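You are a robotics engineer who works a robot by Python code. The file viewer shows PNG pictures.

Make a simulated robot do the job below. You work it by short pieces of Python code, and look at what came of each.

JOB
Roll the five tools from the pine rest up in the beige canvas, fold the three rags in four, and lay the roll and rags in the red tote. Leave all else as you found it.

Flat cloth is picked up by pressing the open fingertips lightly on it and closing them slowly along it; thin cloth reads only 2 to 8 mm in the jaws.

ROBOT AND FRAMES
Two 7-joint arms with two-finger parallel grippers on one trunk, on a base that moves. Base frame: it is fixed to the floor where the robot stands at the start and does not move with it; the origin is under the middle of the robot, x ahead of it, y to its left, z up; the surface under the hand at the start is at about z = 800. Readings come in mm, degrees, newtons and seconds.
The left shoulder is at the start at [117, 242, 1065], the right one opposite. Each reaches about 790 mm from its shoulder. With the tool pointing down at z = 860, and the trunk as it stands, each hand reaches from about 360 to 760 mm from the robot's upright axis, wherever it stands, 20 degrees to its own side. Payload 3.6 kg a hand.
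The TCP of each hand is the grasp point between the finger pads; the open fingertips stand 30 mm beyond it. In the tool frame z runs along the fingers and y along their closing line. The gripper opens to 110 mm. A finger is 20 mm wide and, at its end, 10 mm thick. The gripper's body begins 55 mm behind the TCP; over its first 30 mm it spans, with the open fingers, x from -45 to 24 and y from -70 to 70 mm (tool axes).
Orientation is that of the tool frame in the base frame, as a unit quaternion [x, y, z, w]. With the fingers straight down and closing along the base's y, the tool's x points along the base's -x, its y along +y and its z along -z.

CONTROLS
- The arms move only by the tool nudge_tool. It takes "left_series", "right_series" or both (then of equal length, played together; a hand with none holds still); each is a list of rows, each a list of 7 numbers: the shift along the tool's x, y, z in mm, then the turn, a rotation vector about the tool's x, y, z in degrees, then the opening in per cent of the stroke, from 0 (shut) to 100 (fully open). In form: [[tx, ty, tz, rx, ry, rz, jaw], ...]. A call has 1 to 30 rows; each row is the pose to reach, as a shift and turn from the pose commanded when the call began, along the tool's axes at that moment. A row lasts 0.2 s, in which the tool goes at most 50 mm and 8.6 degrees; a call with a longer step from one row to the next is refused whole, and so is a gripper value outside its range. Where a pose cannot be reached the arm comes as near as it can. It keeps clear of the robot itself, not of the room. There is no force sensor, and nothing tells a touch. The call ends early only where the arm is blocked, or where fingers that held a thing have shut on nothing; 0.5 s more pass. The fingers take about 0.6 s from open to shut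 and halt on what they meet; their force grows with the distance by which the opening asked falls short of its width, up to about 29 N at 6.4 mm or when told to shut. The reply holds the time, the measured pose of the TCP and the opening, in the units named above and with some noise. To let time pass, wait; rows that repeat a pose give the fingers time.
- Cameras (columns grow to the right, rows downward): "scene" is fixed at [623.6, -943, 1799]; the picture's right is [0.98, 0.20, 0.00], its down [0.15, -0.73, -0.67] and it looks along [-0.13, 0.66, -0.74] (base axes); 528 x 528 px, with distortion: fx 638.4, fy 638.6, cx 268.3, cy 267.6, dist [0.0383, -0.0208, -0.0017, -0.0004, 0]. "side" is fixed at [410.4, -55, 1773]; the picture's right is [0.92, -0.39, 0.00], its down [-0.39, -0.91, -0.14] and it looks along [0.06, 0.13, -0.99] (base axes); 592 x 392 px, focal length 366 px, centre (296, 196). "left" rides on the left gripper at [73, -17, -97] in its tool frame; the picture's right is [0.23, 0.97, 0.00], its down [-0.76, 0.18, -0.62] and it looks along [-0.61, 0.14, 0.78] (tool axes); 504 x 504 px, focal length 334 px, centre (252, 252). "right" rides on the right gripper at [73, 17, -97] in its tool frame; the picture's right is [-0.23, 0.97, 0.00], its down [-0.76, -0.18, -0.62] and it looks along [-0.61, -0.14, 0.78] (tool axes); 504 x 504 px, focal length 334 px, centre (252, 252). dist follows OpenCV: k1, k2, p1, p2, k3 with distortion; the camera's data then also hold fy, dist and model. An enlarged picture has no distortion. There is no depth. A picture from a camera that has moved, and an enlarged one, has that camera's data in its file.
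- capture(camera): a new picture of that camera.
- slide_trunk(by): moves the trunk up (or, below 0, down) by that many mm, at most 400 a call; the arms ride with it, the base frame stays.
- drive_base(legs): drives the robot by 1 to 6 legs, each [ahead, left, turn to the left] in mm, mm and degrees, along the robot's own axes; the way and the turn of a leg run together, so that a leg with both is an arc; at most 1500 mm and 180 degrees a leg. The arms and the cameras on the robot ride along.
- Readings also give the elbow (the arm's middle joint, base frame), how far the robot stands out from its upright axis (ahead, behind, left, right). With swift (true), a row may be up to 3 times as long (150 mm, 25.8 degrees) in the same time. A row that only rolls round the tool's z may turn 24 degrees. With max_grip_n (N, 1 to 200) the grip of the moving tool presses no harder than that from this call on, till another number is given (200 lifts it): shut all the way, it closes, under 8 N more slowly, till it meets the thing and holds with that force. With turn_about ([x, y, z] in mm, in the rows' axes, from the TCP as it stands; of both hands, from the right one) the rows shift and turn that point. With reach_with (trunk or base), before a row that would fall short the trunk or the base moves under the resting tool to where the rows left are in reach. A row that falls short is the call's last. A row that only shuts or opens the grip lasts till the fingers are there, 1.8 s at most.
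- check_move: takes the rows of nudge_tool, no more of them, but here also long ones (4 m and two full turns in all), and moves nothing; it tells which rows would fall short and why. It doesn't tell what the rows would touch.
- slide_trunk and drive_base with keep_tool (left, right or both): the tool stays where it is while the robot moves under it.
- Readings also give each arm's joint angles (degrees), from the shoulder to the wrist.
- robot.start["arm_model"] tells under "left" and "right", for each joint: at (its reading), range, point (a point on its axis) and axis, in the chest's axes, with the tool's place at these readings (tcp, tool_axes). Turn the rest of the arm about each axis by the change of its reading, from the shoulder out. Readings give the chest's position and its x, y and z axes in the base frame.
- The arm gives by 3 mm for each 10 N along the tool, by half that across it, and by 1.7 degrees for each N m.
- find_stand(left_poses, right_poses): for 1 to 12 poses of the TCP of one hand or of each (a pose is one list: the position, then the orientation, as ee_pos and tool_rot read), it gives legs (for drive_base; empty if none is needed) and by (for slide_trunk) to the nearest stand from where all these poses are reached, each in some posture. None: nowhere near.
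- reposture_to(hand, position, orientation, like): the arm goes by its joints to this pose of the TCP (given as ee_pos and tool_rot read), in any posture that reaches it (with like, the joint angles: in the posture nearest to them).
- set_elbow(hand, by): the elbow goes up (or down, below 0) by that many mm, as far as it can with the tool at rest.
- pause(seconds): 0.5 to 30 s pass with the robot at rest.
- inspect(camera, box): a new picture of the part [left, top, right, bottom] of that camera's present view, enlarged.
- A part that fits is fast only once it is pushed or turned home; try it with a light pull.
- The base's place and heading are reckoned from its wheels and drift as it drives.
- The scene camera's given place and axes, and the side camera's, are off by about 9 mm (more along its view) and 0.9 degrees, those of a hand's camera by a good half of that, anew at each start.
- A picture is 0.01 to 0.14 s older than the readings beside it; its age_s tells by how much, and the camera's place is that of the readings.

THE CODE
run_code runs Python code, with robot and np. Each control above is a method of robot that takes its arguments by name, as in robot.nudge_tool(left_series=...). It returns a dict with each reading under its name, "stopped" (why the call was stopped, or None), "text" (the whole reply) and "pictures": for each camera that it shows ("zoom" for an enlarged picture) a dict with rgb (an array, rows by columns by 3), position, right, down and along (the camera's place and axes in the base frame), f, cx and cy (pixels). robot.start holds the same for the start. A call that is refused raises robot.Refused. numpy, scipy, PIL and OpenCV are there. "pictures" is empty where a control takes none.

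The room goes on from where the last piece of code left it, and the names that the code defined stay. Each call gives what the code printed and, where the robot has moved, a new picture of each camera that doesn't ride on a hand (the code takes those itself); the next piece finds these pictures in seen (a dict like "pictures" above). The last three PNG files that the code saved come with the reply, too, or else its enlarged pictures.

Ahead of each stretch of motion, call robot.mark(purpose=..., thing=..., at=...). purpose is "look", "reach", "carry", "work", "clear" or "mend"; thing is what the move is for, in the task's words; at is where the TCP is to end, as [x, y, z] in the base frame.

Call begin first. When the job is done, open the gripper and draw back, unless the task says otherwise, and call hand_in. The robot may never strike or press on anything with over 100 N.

Request:
begin()

```text
The code runs in /workdir/runs/start0.
t: 0.0
left_ee_pos: [-57.7, 250.4, 349.2]
left_tool_rot: [0.161, 0.986, -0.009, -0.051]
left_gripper_width: 110.1
left_joint angles: [-29.0, 6.5, -9.9, 60.0, 3.1, -24.0, 2.1]
left_elbow: [-80.8, 271.8, 824.1]
right_ee_pos: [347.6, -10.7, 1044.3]
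right_tool_rot: [-0.003, 1.0, 0.004, 0.0]
right_gripper_width: 110.1
right_joint angles: [126.6, 14.2, -75.2, 116.2, -104.2, 120.6, -114.9]
right_elbow: [403.1, -291.2, 1182.2]
trunk travel left (down, up): [-183.0, 580.0]
robot x, y, heading: [-0.2, 2.3, -0.3]
stands out: [480.0, 270.0, 330.0, 360.0]
chest position: [98.2, 0.1, 1069.9]
chest axes: [[0.9624, 0.0, -0.2716], [0.0, 1.0, -0.0001], [0.2716, 0.0001, 0.9624]]
at 0 s; pictures: scene, side
```

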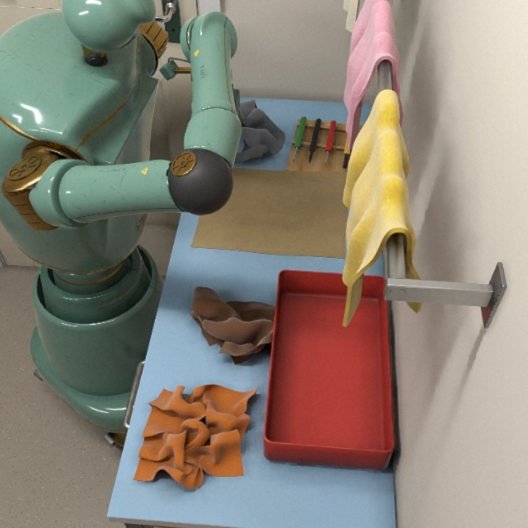

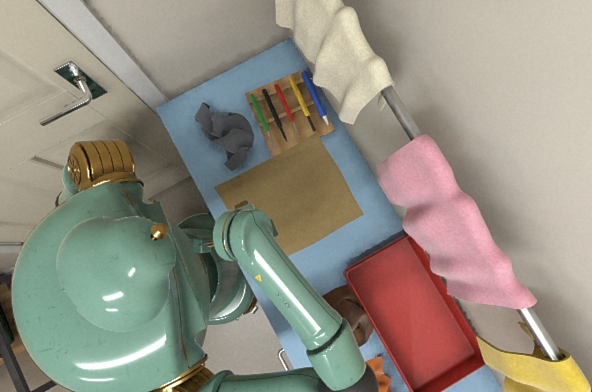

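```python
import numpy as np, cv2
from PIL import Image
print(robot.start.keys())
for k,v in robot.start.items():
    if k not in('pictures','text'): print(k,v)
for k,p in robot.start['pictures'].items(): print(k,{a:b for a,b in p.items() if a!='rgb'})
def save(p,name,s=1):
    im=Image.fromarray(p['rgb'].astype(np.uint8))
    if s!=1: im=im.resize((int(im.width*s),int(im.height*s)),Image.LANCZOS)
    im.save(name)
z1=robot.inspect(camera='side',box=[170,40,390,260]); print(z1['text'])
save(z1['pictures']['zoom'],'z1.png')
z2=robot.inspect(camera='scene',box=[110,250,410,528])
save(z2['pictures']['zoom'],'z2.png')
z3=robot.inspect(camera='scene',box=[180,80,380,280])
save(z3['pictures']['zoom'],'z3.png')
print(z1['pictures']['zoom']['rgb'].shape)
```

```text
dict_keys(['stopped', 'text', 't', 'left_ee_pos', 'left_tool_rot', 'left_gripper_width', 'left_joint angles', 'left_elbow', 'right_ee_pos', 'right_tool_rot', 'right_gripper_width', 'right_joint angles', 'right_elbow', 'trunk travel left (down, up)', 'robot x, y, heading', 'stands out', 'chest position', 'chest axes', 'pictures', 'arm_model'])
stopped None
t 0.0
left_ee_pos [-57.7, 250.4, 349.2]
left_tool_rot [0.161, 0.986, -0.009, -0.051]
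left_gripper_width 110.1
left_joint angles [-29.0, 6.5, -9.9, 60.0, 3.1, -24.0, 2.1]
left_elbow [-80.8, 271.8, 824.1]
right_ee_pos [347.6, -10.7, 1044.3]
right_tool_rot [-0.003, 1.0, 0.004, 0.0]
right_gripper_width 110.1
right_joint angles [126.6, 14.2, -75.2, 116.2, -104.2, 120.6, -114.9]
right_elbow [403.1, -291.2, 1182.2]
trunk travel left (down, up) [-183.0, 580.0]
robot x, y, heading [-0.2, 2.3, -0.3]
stands out [480.0, 270.0, 330.0, 360.0]
chest position [98.2, 0.1, 1069.9]
chest axes [[0.9624, 0.0, -0.2716], [0.0, 1.0, -0.0001], [0.2716, 0.0001, 0.9624]]
arm_model {'left': {'at': [-29.0, 6.45, -9.87, 60.03, 3.07, -24.0, 2.08], 'range': [[-66.0, 170.0], [-23.0, 147.0], [-147.0, 147.0], [2.0, 144.0], [-164.0, 164.0], [-164.0, 164.0], [-172.0, 172.0]], 'point': [[19.5, 173.6, 0.2], [19.5, 241.6, 0.2], [-25.5, 252.2, -81.2], [-105.8, 271.7, -285.4], [-84.5, 268.6, -379.7], [13.0, 250.8, -548.5], [22.4, 250.6, -602.7]], 'axis': [[0.0, -1.0, -0.0001], [0.8748, 0.0, -0.4845], [0.4815, -0.1124, 0.8692], [-0.2035, -0.979, -0.0139], [-0.498, 0.0913, 0.8624], [-0.3859, -0.8093, 0.4428], [-0.1713, 0.0027, 0.9852]], 'slides': [False, False, False, False, False, False, False], 'tcp': [45.6, 250.2, -735.7], 'tool_axes': [[-0.9341, 0.3174, -0.1633], [0.3131, 0.9483, 0.0518], [0.1713, -0.0027, -0.9852]]}, 'right': {'at': [126.59, 14.17, -75.21, 116.2, -104.2, 120.59, -114.9], 'range': [[-66.0, 170.0], [-23.0, 147.0], [-147.0, 147.0], [2.0, 144.0], [-164.0, 164.0], [-164.0, 164.0], [-172.0, 172.0]], 'point': [[19.5, -173.7, 0.2], [19.5, -241.8, 0.2], [92.4, -264.7, 54.3], [263.5, -290.8, 190.7], [255.8, -197.7, 215.3], [195.1, -11.8, 226.2], [210.1, -11.4, 173.3]], 'axis': [[0.0, -1.0, -0.0001], [0.5964, 0.0001, -0.8027], [0.7783, -0.2449, 0.5782], [-0.6268, -0.2476, 0.7388], [-0.3098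, 0.9492, 0.0553], [-0.622, 0.3644, -0.6931], [0.2719, 0.0064, -0.9623]], 'slides': [False, False, False, False, False, False, False], 'tcp': [246.8, -10.6, 43.3], 'tool_axes': [[-0.9623, -0.0044, -0.272], [-0.006, 1.0, 0.005], [0.2719, 0.0064, -0.9623]]}}
scene {'position': array([ 623.6, -943. , 1799. ]), 'right': array([0.9807, 0.1957, 0.    ]), 'down': array([ 0.1454, -0.7286, -0.6694]), 'along': array([-0.131 ,  0.6564, -0.7429]), 'f': 638.4, 'cx': 268.3, 'cy': 267.6, 'fy': 638.6, 'dist': array([ 0.0383, -0.0208, -0.0017, -0.0004,  0.    ]), 'model': 'radial', 'age_s': 0.048}
right {'position': array([ 274.4,    5.3, 1142.3]), 'right': array([0.2228, 0.9748, 0.0071]), 'down': array([ 0.7619, -0.1787,  0.6226]), 'along': array([ 0.6082, -0.1333, -0.7825]), 'f': 334.0, 'cx': 252.0, 'cy': 252.0, 'age_s': 0.054}
left {'position': array([-123.4,  256.3,  453.3]), 'right': array([ 0.0928,  0.9956, -0.0118]), 'down': array([ 0.8383, -0.0718,  0.5404]), 'along': array([ 0.5372, -0.0601, -0.8413]), 'f': 334.0, 'cx': 252.0, 'cy': 252.0, 'age_s': 0.043}
side {'position': array([ 410.4,  -55. , 1773. ]), 'right': array([ 0.9196, -0.3927,  0.    ]), 'down': array([-0.3888, -0.9105, -0.1406]), 'along': array([ 0.0552,  0.1293, -0.9901]), 'f': 366.4, 'cx': 296.0, 'cy': 196.0, 'age_s': 0.041}
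1.78 times; it has an f, cx and cy of its own
(392, 592, 3)
at 0 s; pictures: z1.png, z2.png, z3.png
```

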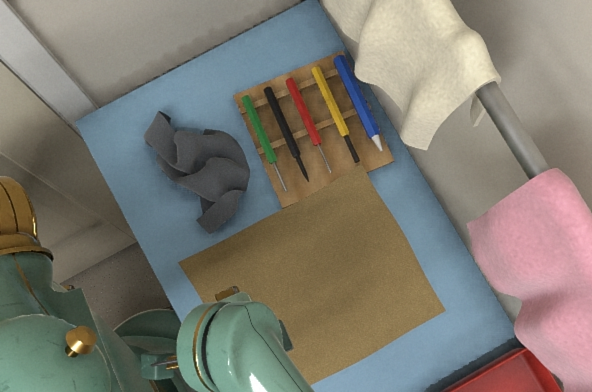

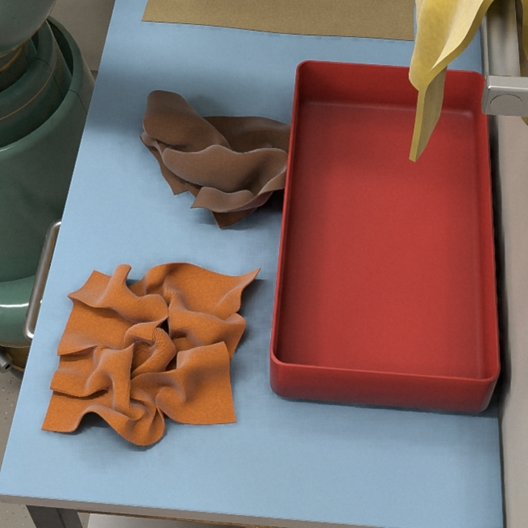

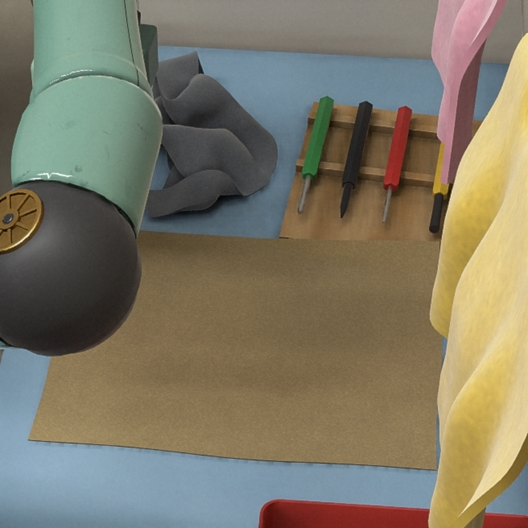

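```python
from scipy.spatial.transform import Rotation as R, Slerp
def ray(p,u,v):
    x=(u-p['cx'])/p['f']; y=(v-p['cy'])/p.get('fy',p['f'])
    if 'dist' in p and p['dist'] is not None:
        K=np.array([[p['f'],0,p['cx']],[0,p.get('fy',p['f']),p['cy']],[0,0,1]])
        x,y=cv2.undistortPoints(np.array([[[u,v]]],float),K,np.array(p['dist']))[0,0]
    d=np.array(p['along'])+x*np.array(p['right'])+y*np.array(p['down'])
    return np.array(p['position'],float),d/np.linalg.norm(d)
def onz(p,u,v,z=800):
    o,d=ray(p,u,v); return o+d*(z-o[2])/d[2]
def proj(p,X):
    X=np.atleast_2d(np.array(X,float))-np.array(p['position'])
    zz=X@np.array(p['along']); x=X@np.array(p['right'])/zz; y=X@np.array(p['down'])/zz
    if 'dist' in p and p['dist'] is not None:
        k1,k2,p1,p2,k3=p['dist']; r2=x*x+y*y; f=1+k1*r2+k2*r2*r2+k3*r2**3
        x,y=x*f+2*p1*x*y+p2*(r2+2*x*x), y*f+p1*(r2+2*y*y)+2*p2*x*y
    return np.stack([p['cx']+p['f']*x,p['cy']+p.get('fy',p['f'])*y],-1)
def tri(*obs):
    A=np.zeros((3,3));b=np.zeros(3);rs=[]
    for p,u,v in obs:
        o,d=ray(p,u,v);M=np.eye(3)-np.outer(d,d);A+=M;b+=M@o;rs.append((o,M))
    X=np.linalg.solve(A,b)
    return X,[float(np.linalg.norm(M@(X-o))) for o,M in rs]
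def ortho(p,x0,x1,y0,y1,z=800,s=1.5,name=None,grid=50):
    # picture: up = +x, left = +y
    W=int((y1-y0)*s);H=int((x1-x0)*s)
    yy=y1-(np.arange(W)+.5)/s; xx=x1-(np.arange(H)+.5)/s
    Y,X=np.meshgrid(yy,xx)
    uv=proj(p,np.stack([X.ravel(),Y.ravel(),np.full(X.size,z)],-1)).astype(np.float32)
    im=cv2.remap(p['rgb'].astype(np.uint8),uv[:,0].reshape(H,W),uv[:,1].reshape(H,W),cv2.INTER_CUBIC)
    if grid:
        ov=im.copy()
        for x in range(int(np.ceil(x0/grid))*grid,int(x1)+1,grid):
            r=int((x1-x)*s);cv2.line(ov,(0,r),(W,r),(255,255,255),1)
        for y in range(int(np.ceil(y0/grid))*grid,int(y1)+1,grid):
            c=int((y1-y)*s);cv2.line(ov,(c,0),(c,H),(255,255,255),1)
        im=cv2.addWeighted(ov,.3,im,.7,0)
        for x in range(int(np.ceil(x0/grid))*grid,int(x1)+1,grid):
            cv2.putText(im,str(x),(2,int((x1-x)*s)-2),cv2.FONT_HERSHEY_SIMPLEX,.4,(255,255,0),1)
        for y in range(int(np.ceil(y0/grid))*grid,int(y1)+1,grid):
            cv2.putText(im,str(y),(int((y1-y)*s)+2,12),cv2.FONT_HERSHEY_SIMPLEX,.4,(255,255,0),1)
    if name: Image.fromarray(im).save(name)
    return im
np.set_printoptions(precision=1,suppress=True)
S=robot.start['pictures']
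ortho(S['scene'],200,850,-700,650,s=1,name='a.png')
ortho(S['side'],200,850,-700,650,s=1,name='b.png')
r=robot.capture(camera='right'); save(r['pictures']['right'],'c.png',1.5)
Z1=z1['pictures']['zoom'];Z2=z2['pictures']['zoom'];Z3=z3['pictures']['zoom']
print(tri((Z1,444,310),(Z3,436,469)))
print(tri((Z1,282,207),(Z3,279,238)))
print(tri((Z1,285,191),(Z3,300,212)))
print(tri((Z1,308,181),(Z3,342,218)))
print(tri((Z1,330,173),(Z3,385,222)))
```

```text
(array([602.5, -42.8, 843.1]), [1.3935030912316908, 1.3935030912317954])
(array([442.6, 180.2, 867.3]), [2.8057407339632157, 2.8057407339632308])
(array([456.2, 195.4, 885.5]), [1.1853562929890382, 1.1853562929890455])
(array([492.1, 196.7, 883.5]), [0.7113903479788584, 0.7113903479789584])
(array([527. , 195.4, 885.3]), [1.5196455144012304, 1.519645514401172])
at 0 s; pictures: a.png, b.png, c.png
```

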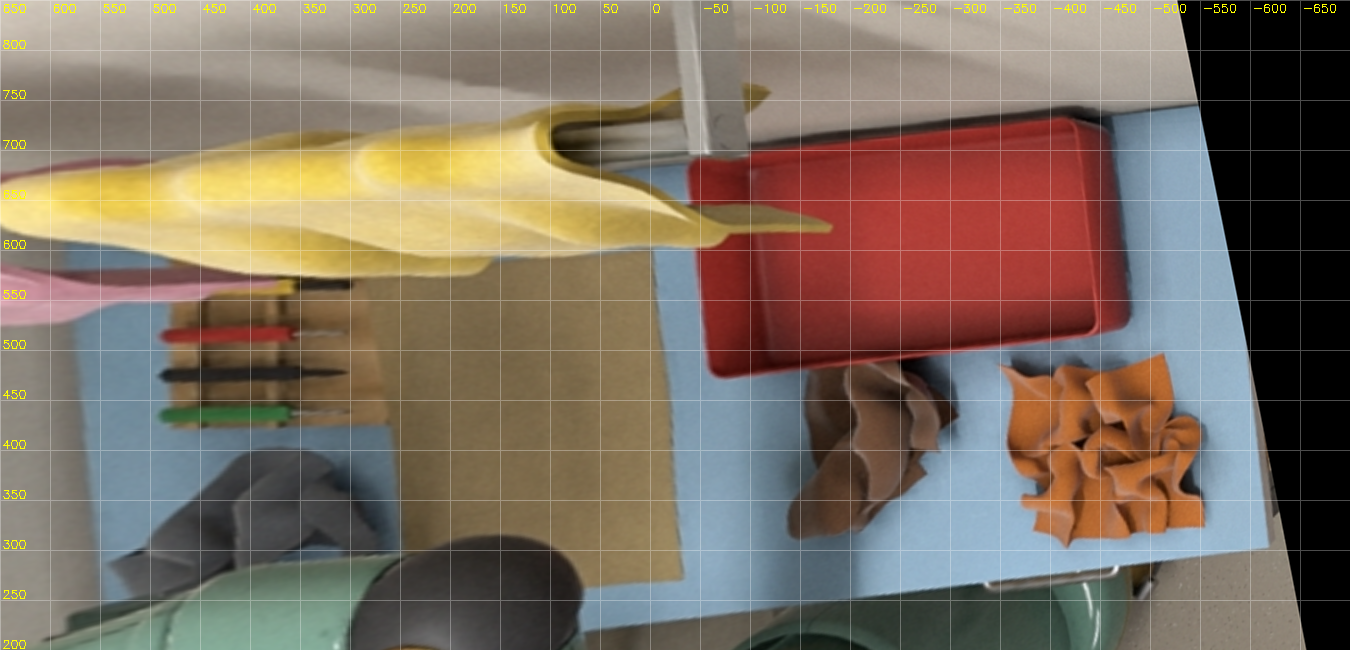

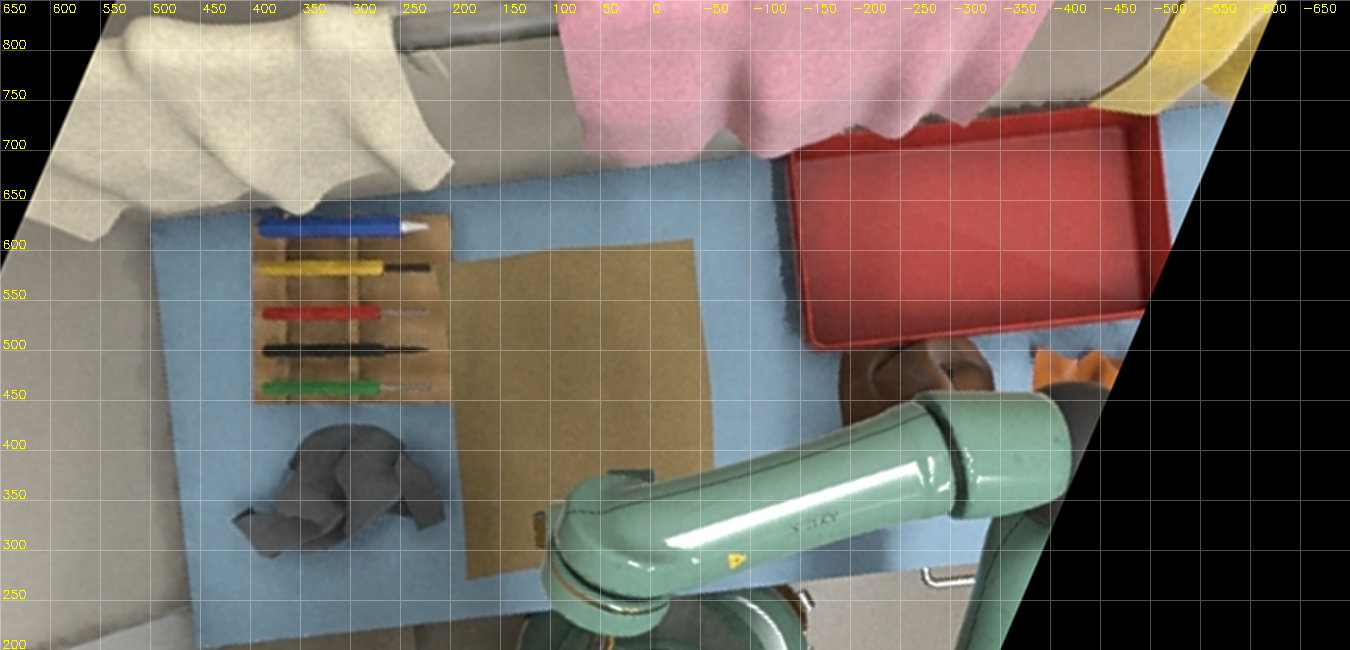

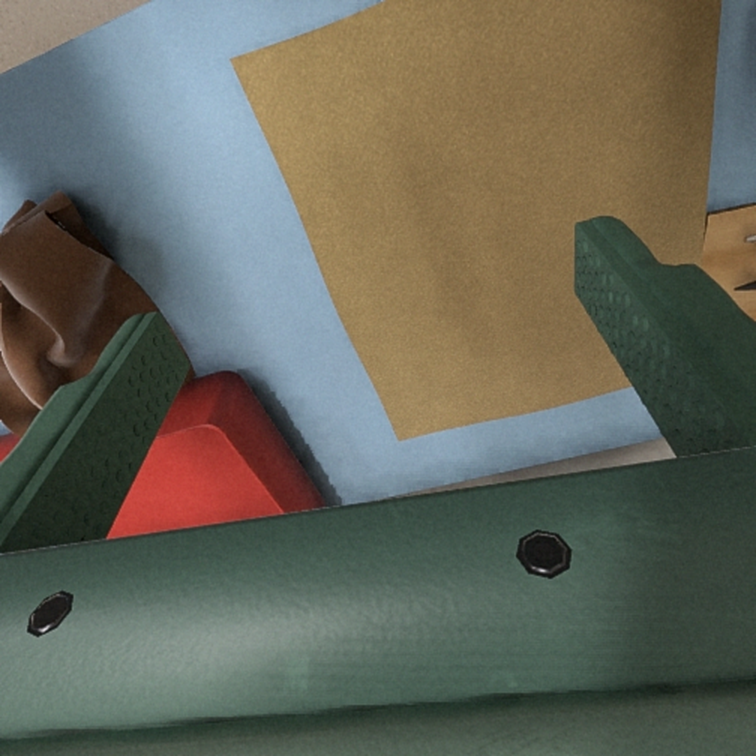

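```python
RC=r['pictures']['right']
print({a:b for a,b in RC.items() if a!='rgb'})
print(tri((RC,232/1.5,60/1.5),(Z3,29,440)))
print(tri((RC,398/1.5,440/1.5),(Z3,436,469)))
print(tri((RC,398/1.5,440/1.5),(Z1,444,310)))
print(tri((RC,707/1.5,213/1.5),(Z1,282,207)))
print(tri((RC,707/1.5,213/1.5),(Z3,279,238)))
z4=robot.inspect(camera='side',box=[235,60,345,165]); save(z4['pictures']['zoom'],'a.png',1.6)
z5=robot.inspect(camera='scene',box=[275,100,365,190]); save(z5['pictures']['zoom'],'b.png',1.6)
z6=robot.inspect(camera='side',box=[180,90,270,180]); save(z6['pictures']['zoom'],'c.png',1.6)
```

```text
{'position': array([ 274.4,    5.3, 1142.3]), 'right': array([0.2, 1. , 0. ]), 'down': array([ 0.8, -0.2,  0.6]), 'along': array([ 0.6, -0.1, -0.8]), 'f': 334.0, 'cx': 252.0, 'cy': 252.0, 'age_s': 0.054}
(array([288. , -72.6, 842.3]), [1.7082252302083123, 1.708225230208223])
(array([598. , -41.5, 832. ]), [9.127703508588898, 9.12770350858898])
(array([606.3, -45.8, 814.1]), [3.1989486384237313, 3.1989486384237136])
(array([447.1, 197.8, 806.1]), [1.089473643420657, 1.089473643420691])
(array([432.5, 182.9, 851.9]), [11.086063188803834, 11.086063188803841])
at 0 s; pictures: a.png, b.png, c.png
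```

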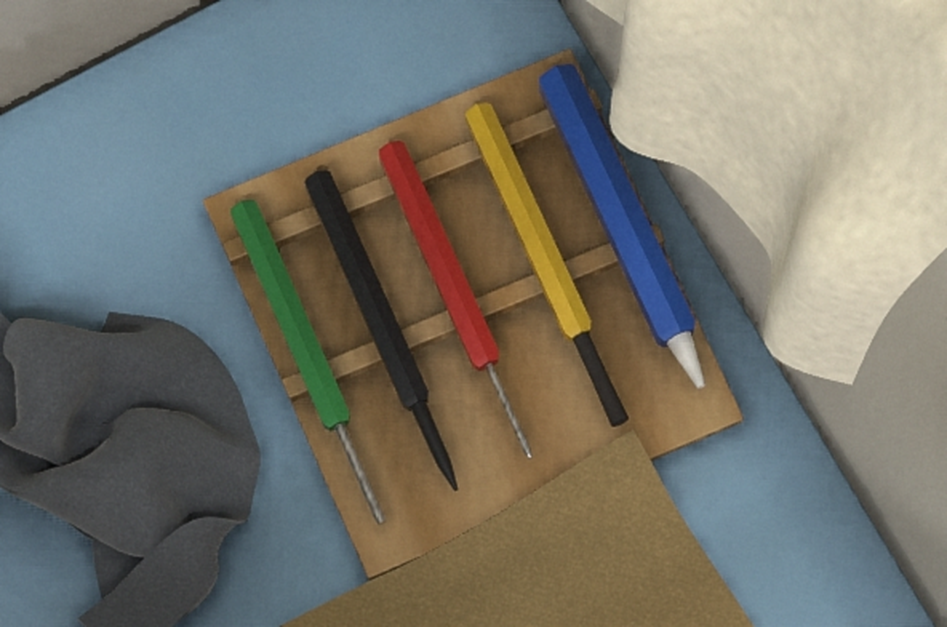

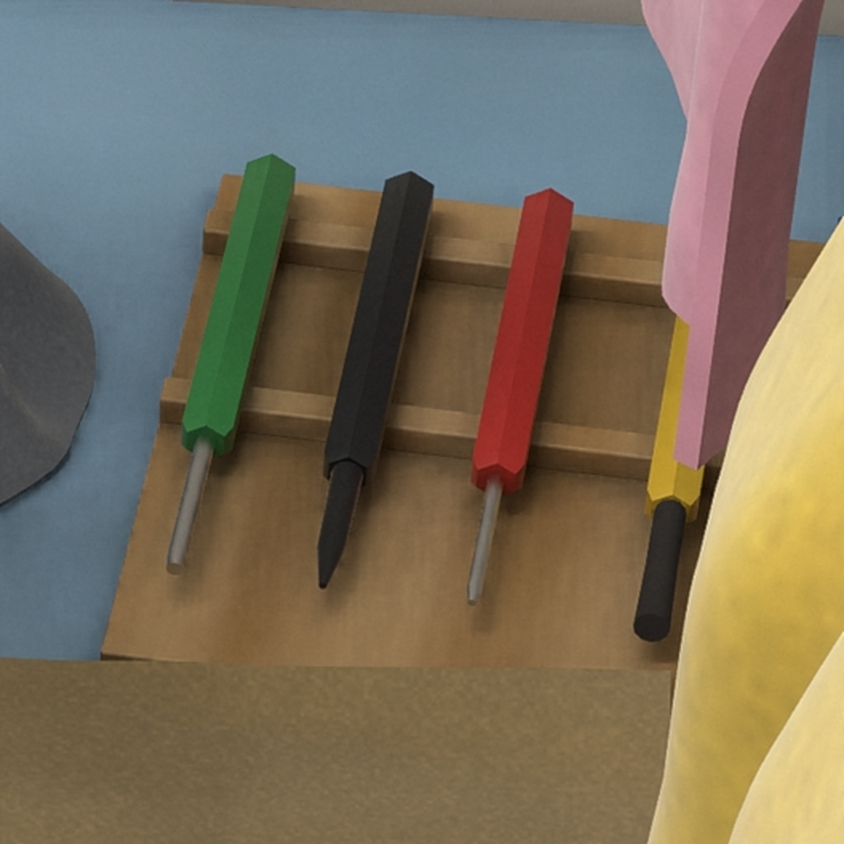

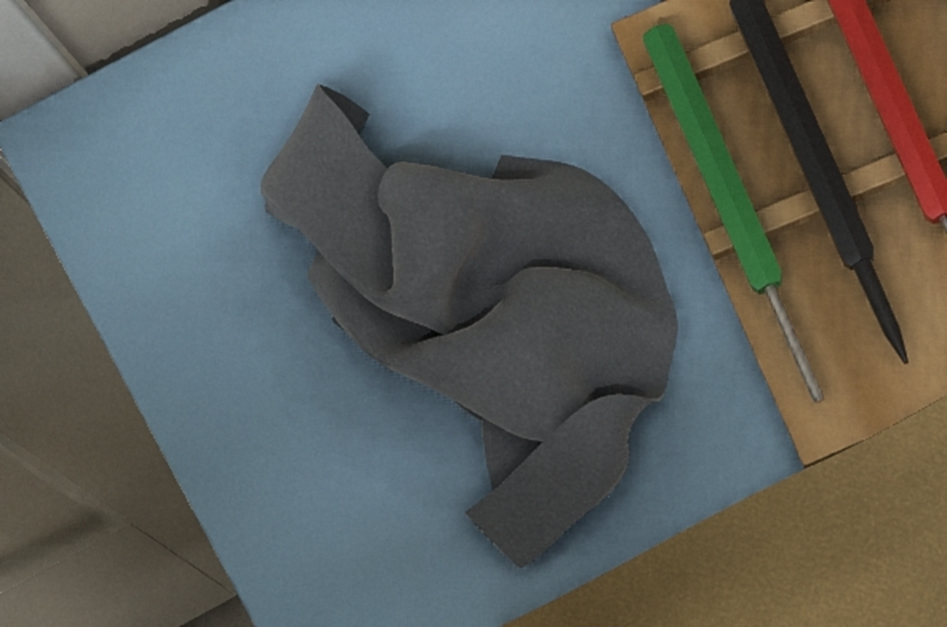

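```python
save(S['scene'],'a.png',2.4); save(S['side'],'b.png',2.4)
l=robot.capture(camera='left'); save(l['pictures']['left'],'c.png',1.2)
Z4=z4['pictures']['zoom'];Z5=z5['pictures']['zoom'];Z6=z6['pictures']['zoom']
```

```text
at 0 s; pictures: a.png, b.png, c.png
```

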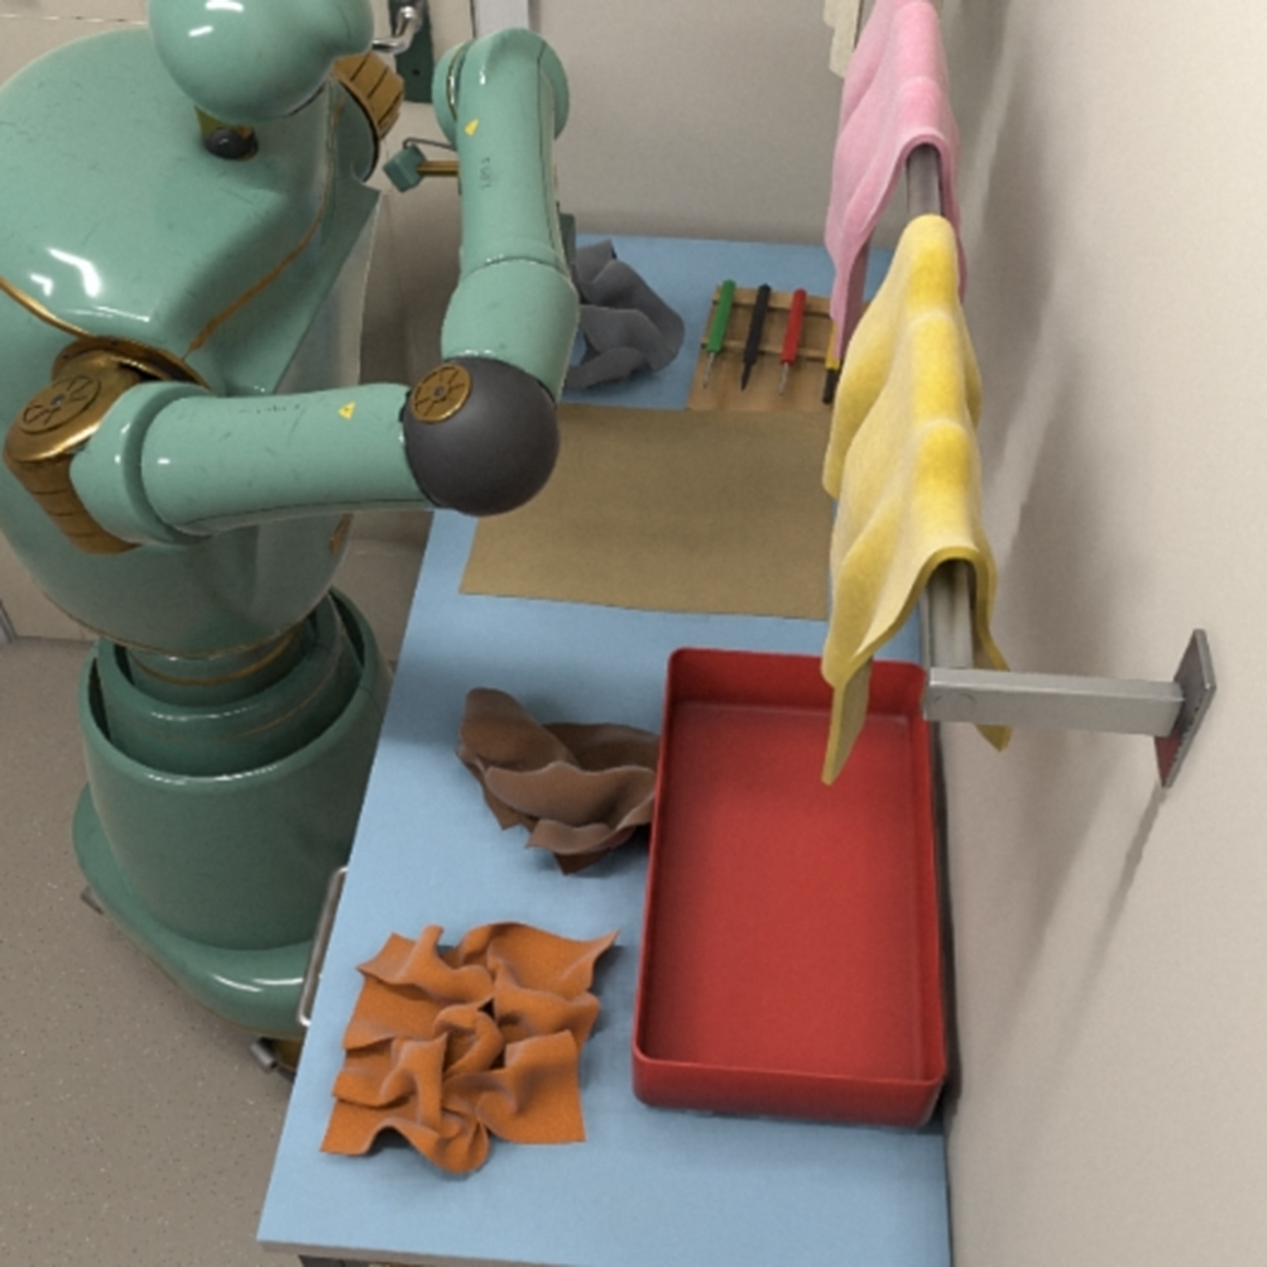

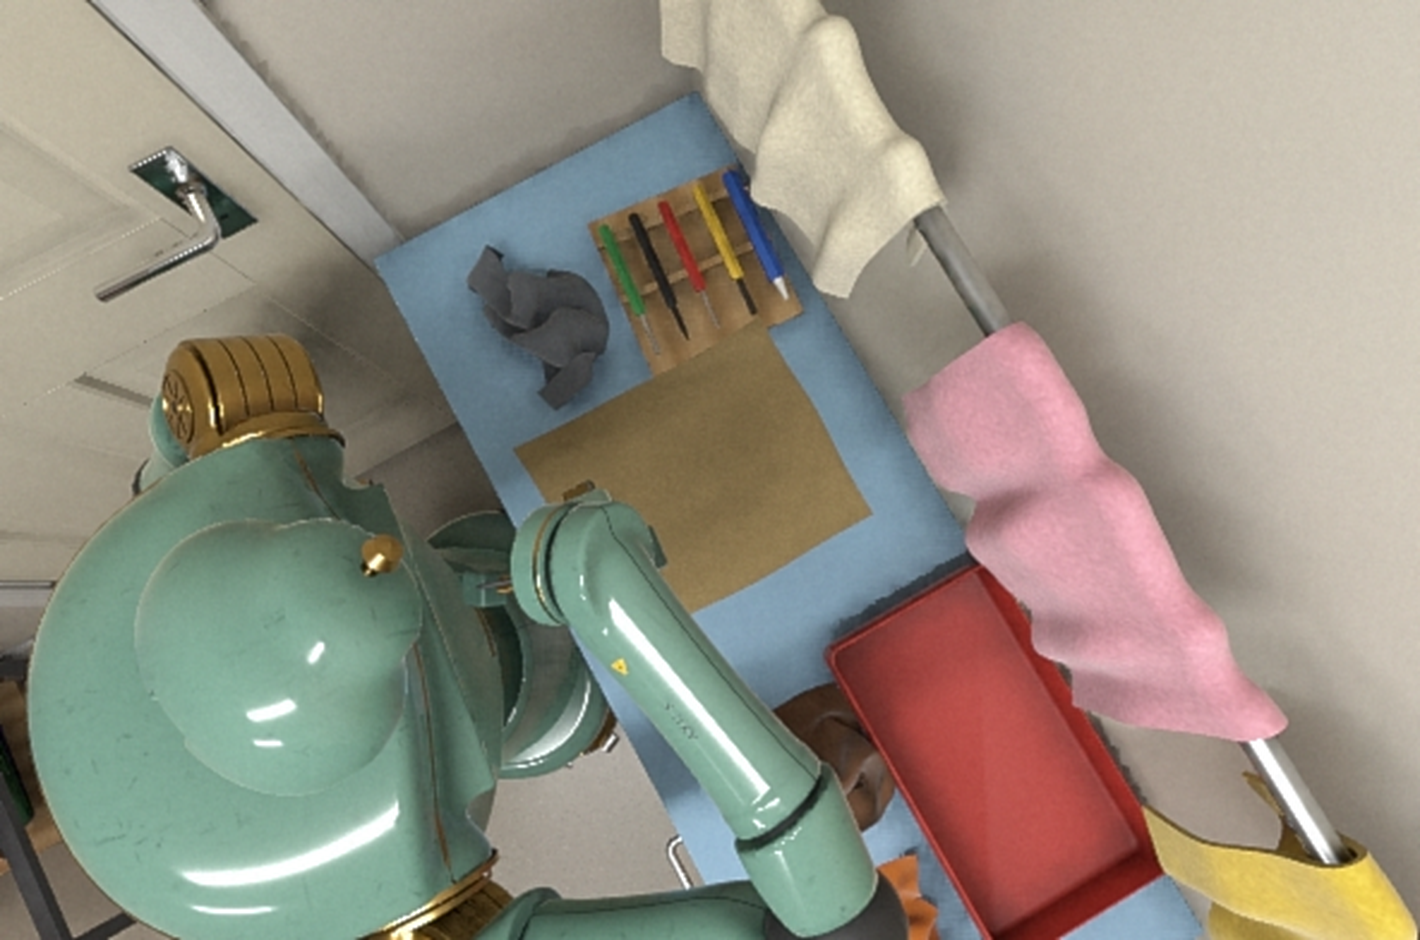

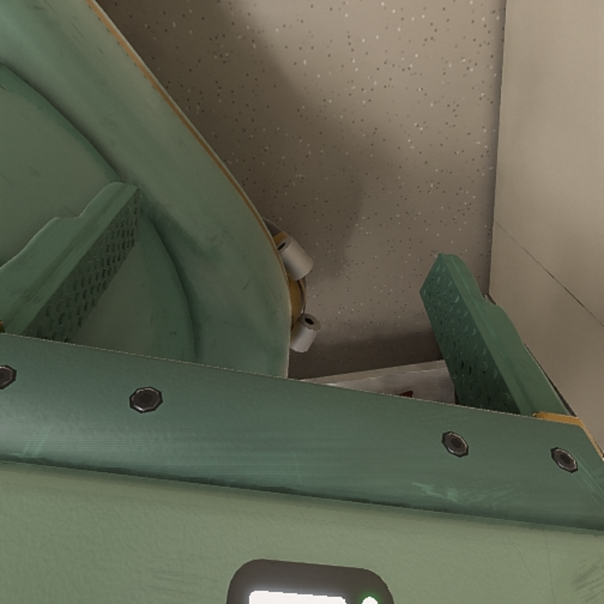

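```python
from scipy.optimize import least_squares
def corr(p,c):
    # c: 6 vector (shift mm, rotvec deg) in base axes
    q=dict(p); Rm=R.from_rotvec(np.radians(c[3:])).as_matrix()
    q['position']=np.array(p['position'])+c[:3]
    for k in('right','down','along'): q[k]=Rm@np.array(p[k])
    return q
def corr_hand(p,c):
    # c in camera axes
    B=np.stack([p['right'],p['down'],p['along']],1)
    return corr(p,np.r_[B@c[:3],B@c[3:]])
CAL={'scene':np.zeros(6),'side':np.zeros(6),'right':np.zeros(6),'left':np.zeros(6)}
def C(p,name,cal=None):
    cal=cal or CAL
    return corr(p,cal[name]) if name in('scene','side') else corr_hand(p,cal[name])
# points: (z prior or None, [(cam,pic,u,v,sigma_px)])
PTS=[
 (1.5,[('side',Z1,444,310,1),('scene',Z3,436,469,1),('right',RC,265.3,293.3,1)]),
 (1.5,[('scene',Z3,29,440,1),('right',RC,154.7,40,1)]),
 (4,[('side',Z4,369/1.6,577/1.6,1),('scene',Z5,102/1.6,655/1.6,1.5),('right',RC,471.3,142,1)]),
 (4,[('side',Z4,205/1.6,200/1.6,1),('scene',Z5,222/1.6,175/1.6,1.5)]),
 (None,[('side',Z4,379/1.6,521/1.6,1),('scene',Z5,175/1.6,569/1.6,1.5),('right',RC,743/1.5,240/1.5,1)]),
 (None,[('side',Z4,456/1.6,490/1.6,1),('scene',Z5,323/1.6,586/1.6,1.5),('right',RC,735/1.5,289/1.5,1)]),
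 (None,[('side',Z4,530/1.6,457/1.6,1),('scene',Z5,472/1.6,601/1.6,1.5)]),
 (None,[('side',Z4,620/1.6,423/1.6,1),('scene',Z5,652/1.6,628/1.6,1.5)]),
 (None,[('side',S['side'],829/2.4,655/2.4,1),('scene',S['scene'],674/2.4,652/2.4,1),('right',RC,214/1.5,426/1.5,2)]),
 (None,[('side',S['side'],880/2.4,858/2.4,2),('scene',S['scene'],619/2.4,930/2.4,1)][1:]),
 (0,[('scene',S['scene'],260/2.4,1240/2.4,1)]),
]
def BA(PTS,zt_prior=(800,6),verbose=True):
    names=['scene','side','right','left']; P=[p for p in PTS if len(p[1])>1]
    X0=[tri(*[(o[1],o[2],o[3]) for o in p[1]])[0] for p in P]
    def f(x):
        cal={n:x[6*i:6*i+6] for i,n in enumerate(names)}; zt=x[24]; res=[]
        for n in names:
            k=1 if n in('scene','side') else .55
            res+=list(cal[n][:3]/(7*k))+list(cal[n][3:]/(.6*k))
        res.append((zt-zt_prior[0])/zt_prior[1])
        for i,(h,ob) in enumerate(P):
            X=x[25+3*i:28+3*i]
            if h is not None: res.append((X[2]-zt-h)/1.)
            for n,p,u,v,s in ob:
                if n in('left','right'): s=np.hypot(s,1.5*p['f']/np.linalg.norm(X-p['position']))
                res+=list((proj(C(p,n,cal),X)[0]-[u,v])/s)
        return np.array(res)
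    x0=np.r_[np.zeros(24),zt_prior[0],np.ravel(X0)]
    s=least_squares(f,x0,loss='soft_l1',f_scale=2)
    x=s.x
    for i,n in enumerate(names): CAL[n]=x[6*i:6*i+6]
    if verbose:
        print({k:np.round(v,2).tolist() for k,v in CAL.items()},'zt',x[24],'cost',s.cost); print(x[25:].reshape(-1,3))
    return x[24]
zt=BA(PTS)
sc=C(S['scene'],'scene'); sd=C(S['side'],'side')
k=2.4
print('rail top at pink right end',tri((sc,925/k,143/k),(sd,1270/k,735/k)))
print('rail at yellow left end',tri((sc,925/k,216/k),(sd,1345/k,855/k)))
print('pink low corner',tri((sc,836/k,365/k),(sd,1075/k,705/k)))
print('yellow low corner left',tri((sc,828/k,490/k),(sd,1145/k,808/k)))
print('table',onz(sd,376/k,262/k,zt),onz(sd,695/k,92/k,zt),onz(sc,260/k,1240/k,zt),onz(sc,945/k,1200/k,zt))
print('door/floor',[onz(l['pictures']['left'],u/1.2,v/1.2,0) for u,v in[(505,0),(490,290)]])
print('handle',tri((sc,405/k,15/k),(sd,180/k,180/k)))
```

```text
{'scene': [-1.64, 4.33, -3.84, -1.39, -0.35, -0.32], 'side': [-0.72, -4.63, 24.4, -0.11, 0.07, 0.29], 'right': [0.19, -1.92, 3.78, 0.03, -0.05, -0.09], 'left': [-0.0, -0.0, 0.0, -0.0, -0.0, -0.0]} zt 803.2581399745781 cost 11.000125981247475
[[ 612.6  -49.   804.4]
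 [ 291.8  -81.   804.8]
 [ 445.4  195.1  807.4]
 [ 443.5  395.1  807.5]
 [ 460.1  213.2  822.7]
 [ 497.6  213.2  823.4]
 [ 534.7  214.1  823.7]
 [ 579.5  213.2  823.2]
 [ 497.9 -166.5  871.6]]
rail top at pink right end (array([ 628.9, -224.1, 1366.5]), [0.34816426143584384, 0.3481642614359556])
rail at yellow left end (array([ 634.7, -286.1, 1366. ]), [0.7626797269325082, 0.7626797269324368])
pink low corner (array([ 598.4, -216.8, 1214.1]), [0.2532815744752402, 0.2532815744753099])
yellow low corner left (array([ 611.4, -299.9, 1195. ]), [6.644447075028963, 6.644447075029105])
table [195.8 450.7 803.3] [626.1 503.4 803.3] [ 317.3 -642.4  803.3] [ 743.5 -534.1  803.3]
door/floor [array([-140.9,  435.9,    0. ]), array([167.8, 470.5,   0. ])]
handle (array([ 101.1,  485.3, 1021.3]), [0.03029911861638561, 0.030299118616450814])
at 0 s; pictures: none, as the robot has not moved
```

```python
AM=robot.start['arm_model']
ST=dict(robot.start)
def chest(st=None):
    st=st or ST
    return np.array(st['chest position'],float),np.array(st['chest axes'],float).T
def fk_c(hand,q):
    m=AM[hand]; Rm=np.eye(3); t=np.zeros(3); pts=[]
    for i in range(7):
        a=np.array(m['axis'][i]);a=a/np.linalg.norm(a); p=np.array(m['point'][i])
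        pts.append(Rm@p+t)
        Ri=R.from_rotvec(a*np.radians(q[i]-m['at'][i])).as_matrix()
        t=t+Rm@(p-Ri@p); Rm=Rm@Ri
    return Rm@np.array(m['tcp'])+t, Rm@np.array(m['tool_axes']).T, np.array(pts)
def fk(hand,q,ch=None):
    c,Rc=ch or chest(); p,Rm,pts=fk_c(hand,q)
    return Rc@p+c,Rc@Rm,pts@Rc.T+c
for h in('left','right'):
    p,Rm,pts=fk(h,ST[h+'_joint angles']);print(p,R.from_matrix(Rm).as_quat().round(3).tolist());print(pts)
def Rt(yaw=0,pitch=0,roll=0):
    # fingers down, closing along y, camera toward -x; yaw about base z first, then pitch about base y, roll about base x
    return R.from_euler('x',roll,degrees=True)*R.from_euler('y',pitch,degrees=True)*R.from_euler('z',yaw,degrees=True)*R.from_quat([0,1,0,0])
def ik(hand,p,Rm,q0,ch=None,w=0.02):
    rg=np.array(AM[hand]['range'],float)
    def f(q):
        pp,RR,_=fk(hand,q,ch)
        return np.r_[pp-p,200*(R.from_matrix(RR)*Rm.inv()).as_rotvec(),w*(q-q0)]
    s=least_squares(f,np.clip(q0,rg[:,0]+3,rg[:,1]-3),bounds=(rg[:,0]+2,rg[:,1]-2))
    return s.x,np.linalg.norm(s.fun[:6])
def pose(p,Rm): return list(map(float,p))+Rm.as_quat().tolist()
for P in [[pose([300,130,830],Rt(0)),],[pose([350,130,830],Rt(90,-35))],[pose([620,330,840],Rt(90))]]:
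    print(robot.find_stand(left_poses=P)['text'])
help(robot.check_move); help(robot.reposture_to); help(robot.nudge_tool)
```

```text
[-58.  250.6 349.5] [0.161, 0.986, -0.01, -0.051]
[[ 117.   173.7 1064.8]
 [ 117.   241.7 1064.8]
 [  51.6  252.4  998.7]
 [ -81.1  272.   824. ]
 [ -86.3  269.   727.4]
 [ -38.4  251.2  538.5]
 [ -44.1  251.   483.7]]
[ 347.6  -10.6 1044.7] [-0.002, 1.0, 0.003, 0.0]
[[ 117.  -173.6 1064.8]
 [ 117.  -241.7 1064.8]
 [ 201.9 -264.6 1097.1]
 [ 403.5 -290.8 1181.9]
 [ 402.8 -197.8 1207.7]
 [ 347.5  -11.8 1234.7]
 [ 347.5  -11.4 1179.8]]
legs: []
by: 100.0
legs: []
by: 100.0
legs: []
by: -100.0
Help on function call in module __main__:

call(**given)

Help on function call in module __main__:

call(**given)

Help on function call in module __main__:

call(**given)
at 0 s; pictures: scene, side
```

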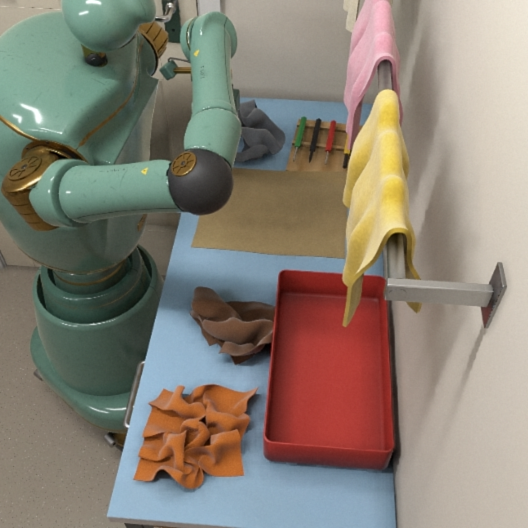

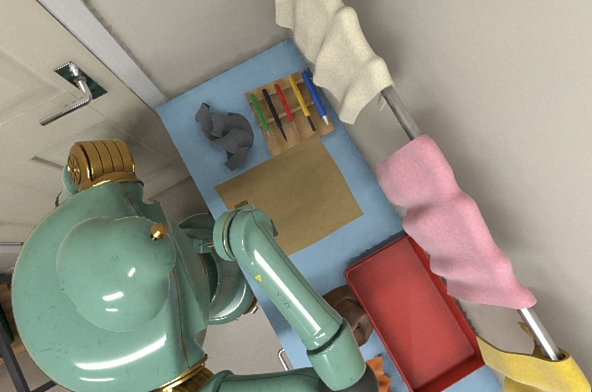

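```python
k=2.4
print('bracket on wall',onz(sc,1195/k,705/k,1350),'rail end',onz(sc,945/k,690/k,1355))
print('rail pts',[onz(sd,u/k,v/k,1352) for u,v in[(930,222),(995,320),(1262,748),(1332,855)]])
print('back edge',[onz(sd,u/k,v/k,zt) for u,v in[(697,94),(740,160),(820,295),(900,428),(960,528)]],[onz(sc,u/k,v/k,zt) for u,v in[(943,1150),(949,1260)]])
print('front edge',[onz(sd,u/k,v/k,zt) for u,v in[(376,262),(440,390),(510,525),(680,850)]],[onz(sc,u/k,v/k,zt) for u,v in[(433,515),(350,860),(260,1240)]])
z4c=C(Z4,'side')
for n,a,b,c in[('green',(243,203),(337,425),(379,521)),('black',(318,174),(416,403),(456,490)),('red',(391,145),(486,364),(530,457)),('yellow',(479,106),(578,333),(620,423)),('blue',(557,70),(674,338),(702,387))]:
    print(n,*[onz(z4c,u/1.6,v/1.6,824) for u,v in(a,b,c)])
print('canvas',[onz(C(Z1,'side'),u,v,805) for u,v in[(178,262),(364,165),(444,310)]],onz(C(RC,'right'),154.7,40,805))
print('tote rim',[onz(sc,u/k,v/k,872) for u,v in[(670,648),(925,665),(945,1085),(633,1062)]])
za=robot.inspect(camera='side',box=[270,25,350,105]); save(za['pictures']['zoom'],'a.png',1.6)
zb=robot.inspect(camera='scene',box=[340,380,480,520]); save(zb['pictures']['zoom'],'b.png',1.4)
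zc=robot.inspect(camera='scene',box=[280,10,400,130]); save(zc['pictures']['zoom'],'c.png',1.4)
```

```text
bracket on wall [ 755.  -555.3 1350. ] rail end [ 664.  -569.9 1355. ]
rail pts [array([ 593.2,   75.5, 1352. ]), array([ 602. ,   13.2, 1352. ]), array([ 629.3, -233.6, 1352. ]), array([ 637.1, -290.9, 1352. ])]
back edge [array([627.3, 500.1, 803.3]), array([642.1, 401.5, 803.3]), array([662.5, 210.2, 803.3]), array([683.1,  29.3, 803.3]), array([ 697.9, -101.7,  803.3])] [array([ 740.2, -501. ,  803.3]), array([ 748.3, -571.7,  803.3])]
front edge [array([195.8, 450.7, 803.3]), array([211.5, 276.4, 803.3]), array([230. ,  99. , 803.3]), array([ 273. , -299.1,  803.3])] [array([242.6,   9.5, 803.3]), array([ 284.1, -360.4,  803.3]), array([ 317.3, -642.4,  803.3])]
green [459.  379.1 824. ] [458.9 262.6 824. ] [459.4 213.  824. ]
black [496.6 378.7 824. ] [496.4 258.2 824. ] [497.5 212.9 824. ]
red [533.6 378.7 824. ] [533.4 262.9 824. ] [534.8 214.1 824. ]
yellow [579.1 380.5 824. ] [578.4 260.1 824. ] [579.3 212.9 824. ]
blue [619.9 382.7 824. ] [618.4 240.6 824. ] [621. 214. 824.]
canvas [array([264.9, 178.8, 805. ]), array([590.1, 209.6, 805. ]), array([611.9, -47.8, 805. ])] [291.9 -81.  805. ]
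tote rim [array([ 494. , -163.9,  872. ]), array([ 693.1, -143. ,  872. ]), array([ 730.6, -488.7,  872. ]), array([ 533.2, -511.5,  872. ])]
at 0 s; pictures: a.png, b.png, c.png
```

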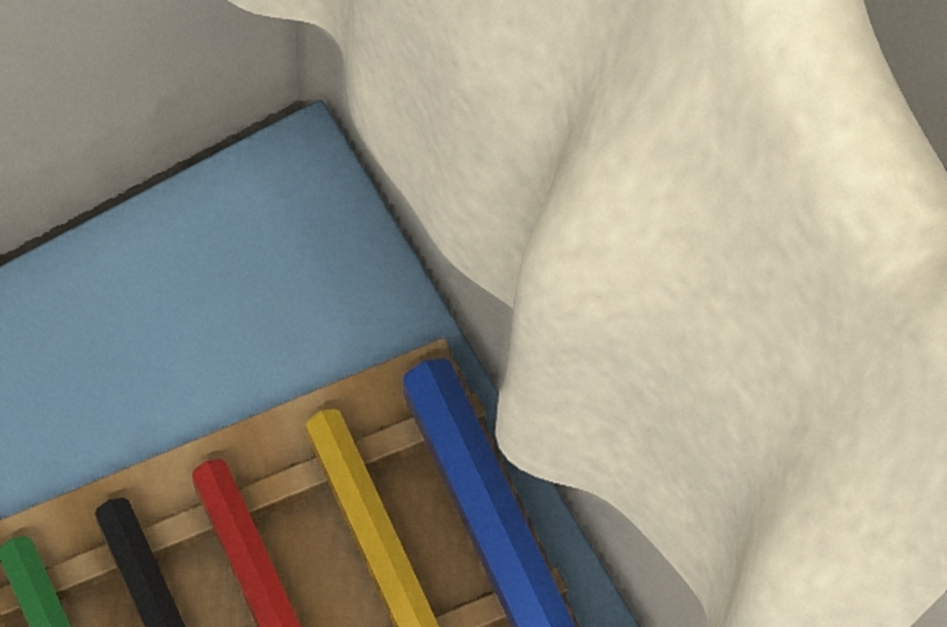

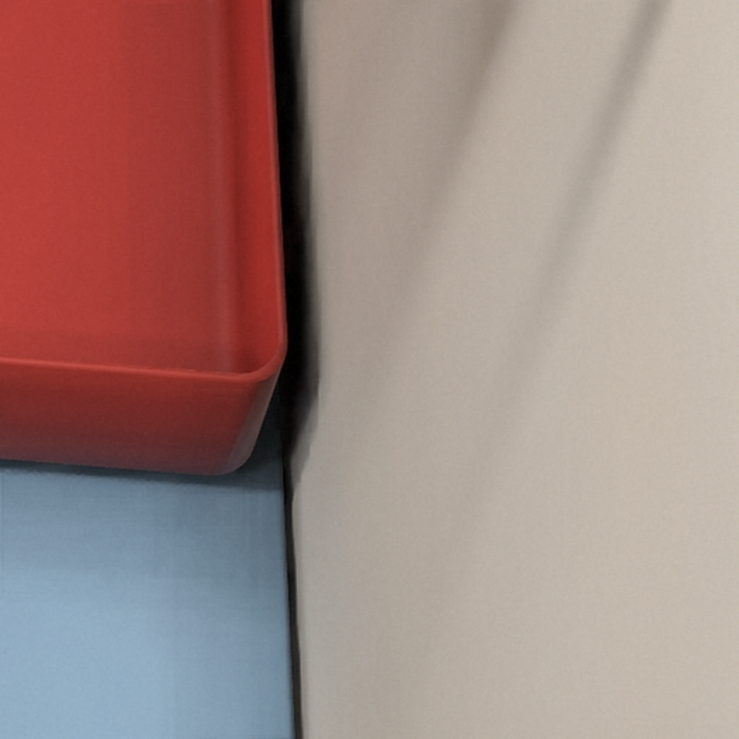

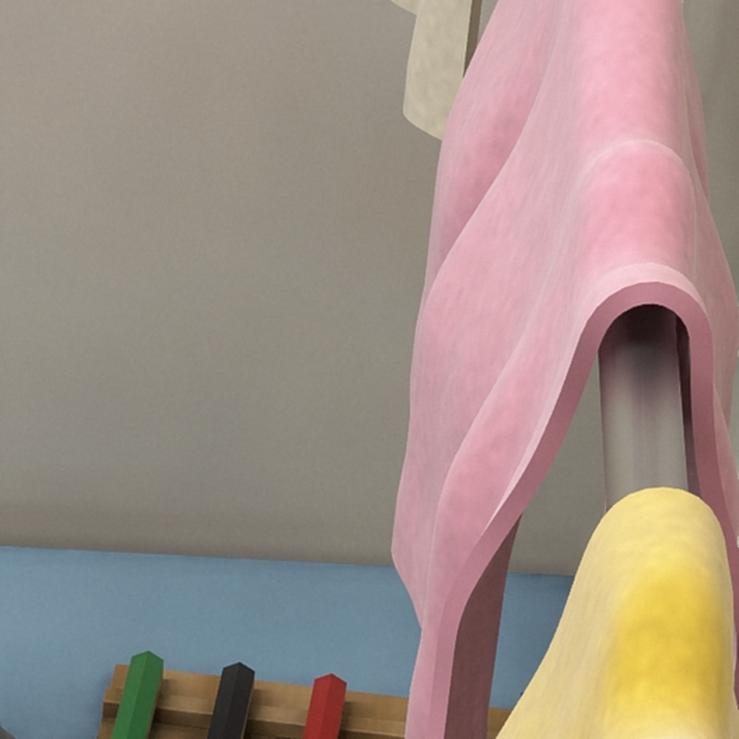

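```python
print('door handle',onz(sd,215/k,240/k,1021),onz(sd,100/k,298/k,1021))
CMD={}; JAW={'left':100.,'right':100.}
def meas(h,st=None):
    st=st or ST
    return np.array(st[h+'_ee_pos'],float),R.from_quat(st[h+'_tool_rot'])
def sync(*hs):
    for h in hs or('left','right'): CMD[h]=meas(h)
sync()
def upd(r,show=True):
    for k_,v in r.items():
        if k_ not in('pictures',): ST[k_]=v
    if show:
        print('t',r.get('t'),'stopped',r['stopped'])
        for h in('left','right'):
            p,Rm=meas(h)
            print(' ',h,p,'err',p-CMD[h][0],'ang %.1f'%np.degrees((Rm*CMD[h][1].inv()).magnitude()),'w',ST[h+'_gripper_width'],'q',np.round(ST[h+'_joint angles']).astype(int).tolist(),'elb',np.round(ST[h+'_elbow']).astype(int).tolist())
    return r
def mm(w): return float(np.clip(w/110*100,0,100))
def seg(a,b,n=None,v=40,w=7.5,ease=False):
    # a,b: (p,R,jaw%)
    d=np.linalg.norm(b[0]-a[0]); an=np.degrees((b[1]*a[1].inv()).magnitude())
    if n is None: n=max(1,int(np.ceil(max(d/v,an/w))))
    rv=(a[1].inv()*b[1]).as_rotvec(); out=[]
    for i in range(1,n+1):
        s=i/n
        out.append((a[0]+s*(b[0]-a[0]),a[1]*R.from_rotvec(rv*s),a[2]+s*(b[2]-a[2])))
    return out
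def cur(h): return (CMD[h][0],CMD[h][1],JAW[h])
def path(h,wps,start=None,smooth=True):
    # wps: (p,R,jaw_mm[,n or dict]); None keeps the last
    a=start or cur(h); out=[a]
    for wp in wps:
        b=(a[0] if wp[0] is None else np.array(wp[0],float),a[1] if wp[1] is None else wp[1],a[2] if wp[2] is None else mm(wp[2]))
        o=wp[3] if len(wp)>3 else {}
        if isinstance(o,int): o={'n':o}
        out+=seg(a,b,**o); a=b
    if smooth and len(out)>2:
        P=np.array([o[0] for o in out]); Q=P.copy(); Q[1:-1]=.2*P[:-2]+.6*P[1:-1]+.2*P[2:]
        out=[(Q[i],o[1],o[2]) for i,o in enumerate(out)]
    return out[1:]
def rows(h,ps):
    p0,R0=CMD[h]
    return [list(map(float,np.r_[R0.inv().apply(p-p0),np.degrees((R0.inv()*Rm).as_rotvec()),j])) for p,Rm,j in ps]
def pad(L,Rr):
    if L and Rr:
        n=max(len(L),len(Rr)); L=L+[L[-1]]*(n-len(L)); Rr=Rr+[Rr[-1]]*(n-len(Rr))
    return L,Rr
def check(L=None,Rr=None):
    L,Rr=pad(L,Rr); a={}
    def sub(x): 
        if len(x)<=30: return x
        return [x[int(round(i))] for i in np.linspace(0,len(x)-1,30)]
    if L: a['left_series']=rows('left',sub(L))
    if Rr: a['right_series']=rows('right',sub(Rr))
    r=robot.check_move(**a); print('check:',r['text']); return r
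def go(L=None,Rr=None,show=True,**kw):
    L,Rr=pad(L,Rr); n=len(L or Rr); i=0
    nch=int(np.ceil(n/30)); sz=int(np.ceil(n/nch))
    while i<n:
        a={}
        if L: a['left_series']=rows('left',L[i:i+sz])
        if Rr: a['right_series']=rows('right',Rr[i:i+sz])
        r=robot.nudge_tool(**a,**kw)
        for h,x in(('left',L),('right',Rr)):
            if x: e=x[i:i+sz][-1]; CMD[h]=(e[0],e[1]); JAW[h]=e[2]
        i+=sz
        upd(r,show and(i>=n or r['stopped'] is not None))
        if r['stopped']:
            print(r['text']); sync(*[h for h,x in(('left',L),('right',Rr)) if x]); raise RuntimeError('stopped')
    return r
def cap(n,name=None,s=1.5):
    p=robot.capture(camera=n)['pictures'][n]
    if name: save(p,name,s)
    return p
def zoom(n,box,name=None,s=1.5):
    p=robot.inspect(camera=n,box=[int(b) for b in box])['pictures']['zoom']
    if name: save(p,name,s)
    return p
robot.mark(purpose='reach',thing='tools on the pine rest',at=[459,320,840])
r=robot.slide_trunk(by=200); upd(r,False); sync(); print(r['text'])
```

```text
door handle [ 112.6  416.8 1021. ] [  -2.2  404.7 1021. ]
t: 3.0
left_ee_pos: [-57.6, 250.1, 548.3]
left_tool_rot: [0.16, 0.986, -0.01, -0.051]
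left_gripper_width: 110.1
left_joint angles: [-35.0, 7.7, -11.1, 64.7, 9.5, -34.8, 3.5]
left_elbow: [-126.0, 278.2, 1011.9]
right_ee_pos: [348.1, -10.2, 1243.5]
right_tool_rot: [-0.003, 1.0, 0.003, -0.002]
right_gripper_width: 110.1
right_joint angles: [125.0, 15.9, -91.3, 105.1, -94.4, 108.0, -126.1]
right_elbow: [316.0, -299.0, 1422.9]
trunk travel left (down, up): [-383.0, 380.0]
robot x, y, heading: [-0.2, 2.3, -0.3]
stands out: [410.0, 270.0, 340.0, 350.0]
chest position: [30.2, 0.0, 1269.8]
chest axes: [[0.9965, 0.0, -0.0836], [0.0, 1.0, -0.0001], [0.0836, 0.0001, 0.9965]]
at 3 s; pictures: scene, side
```

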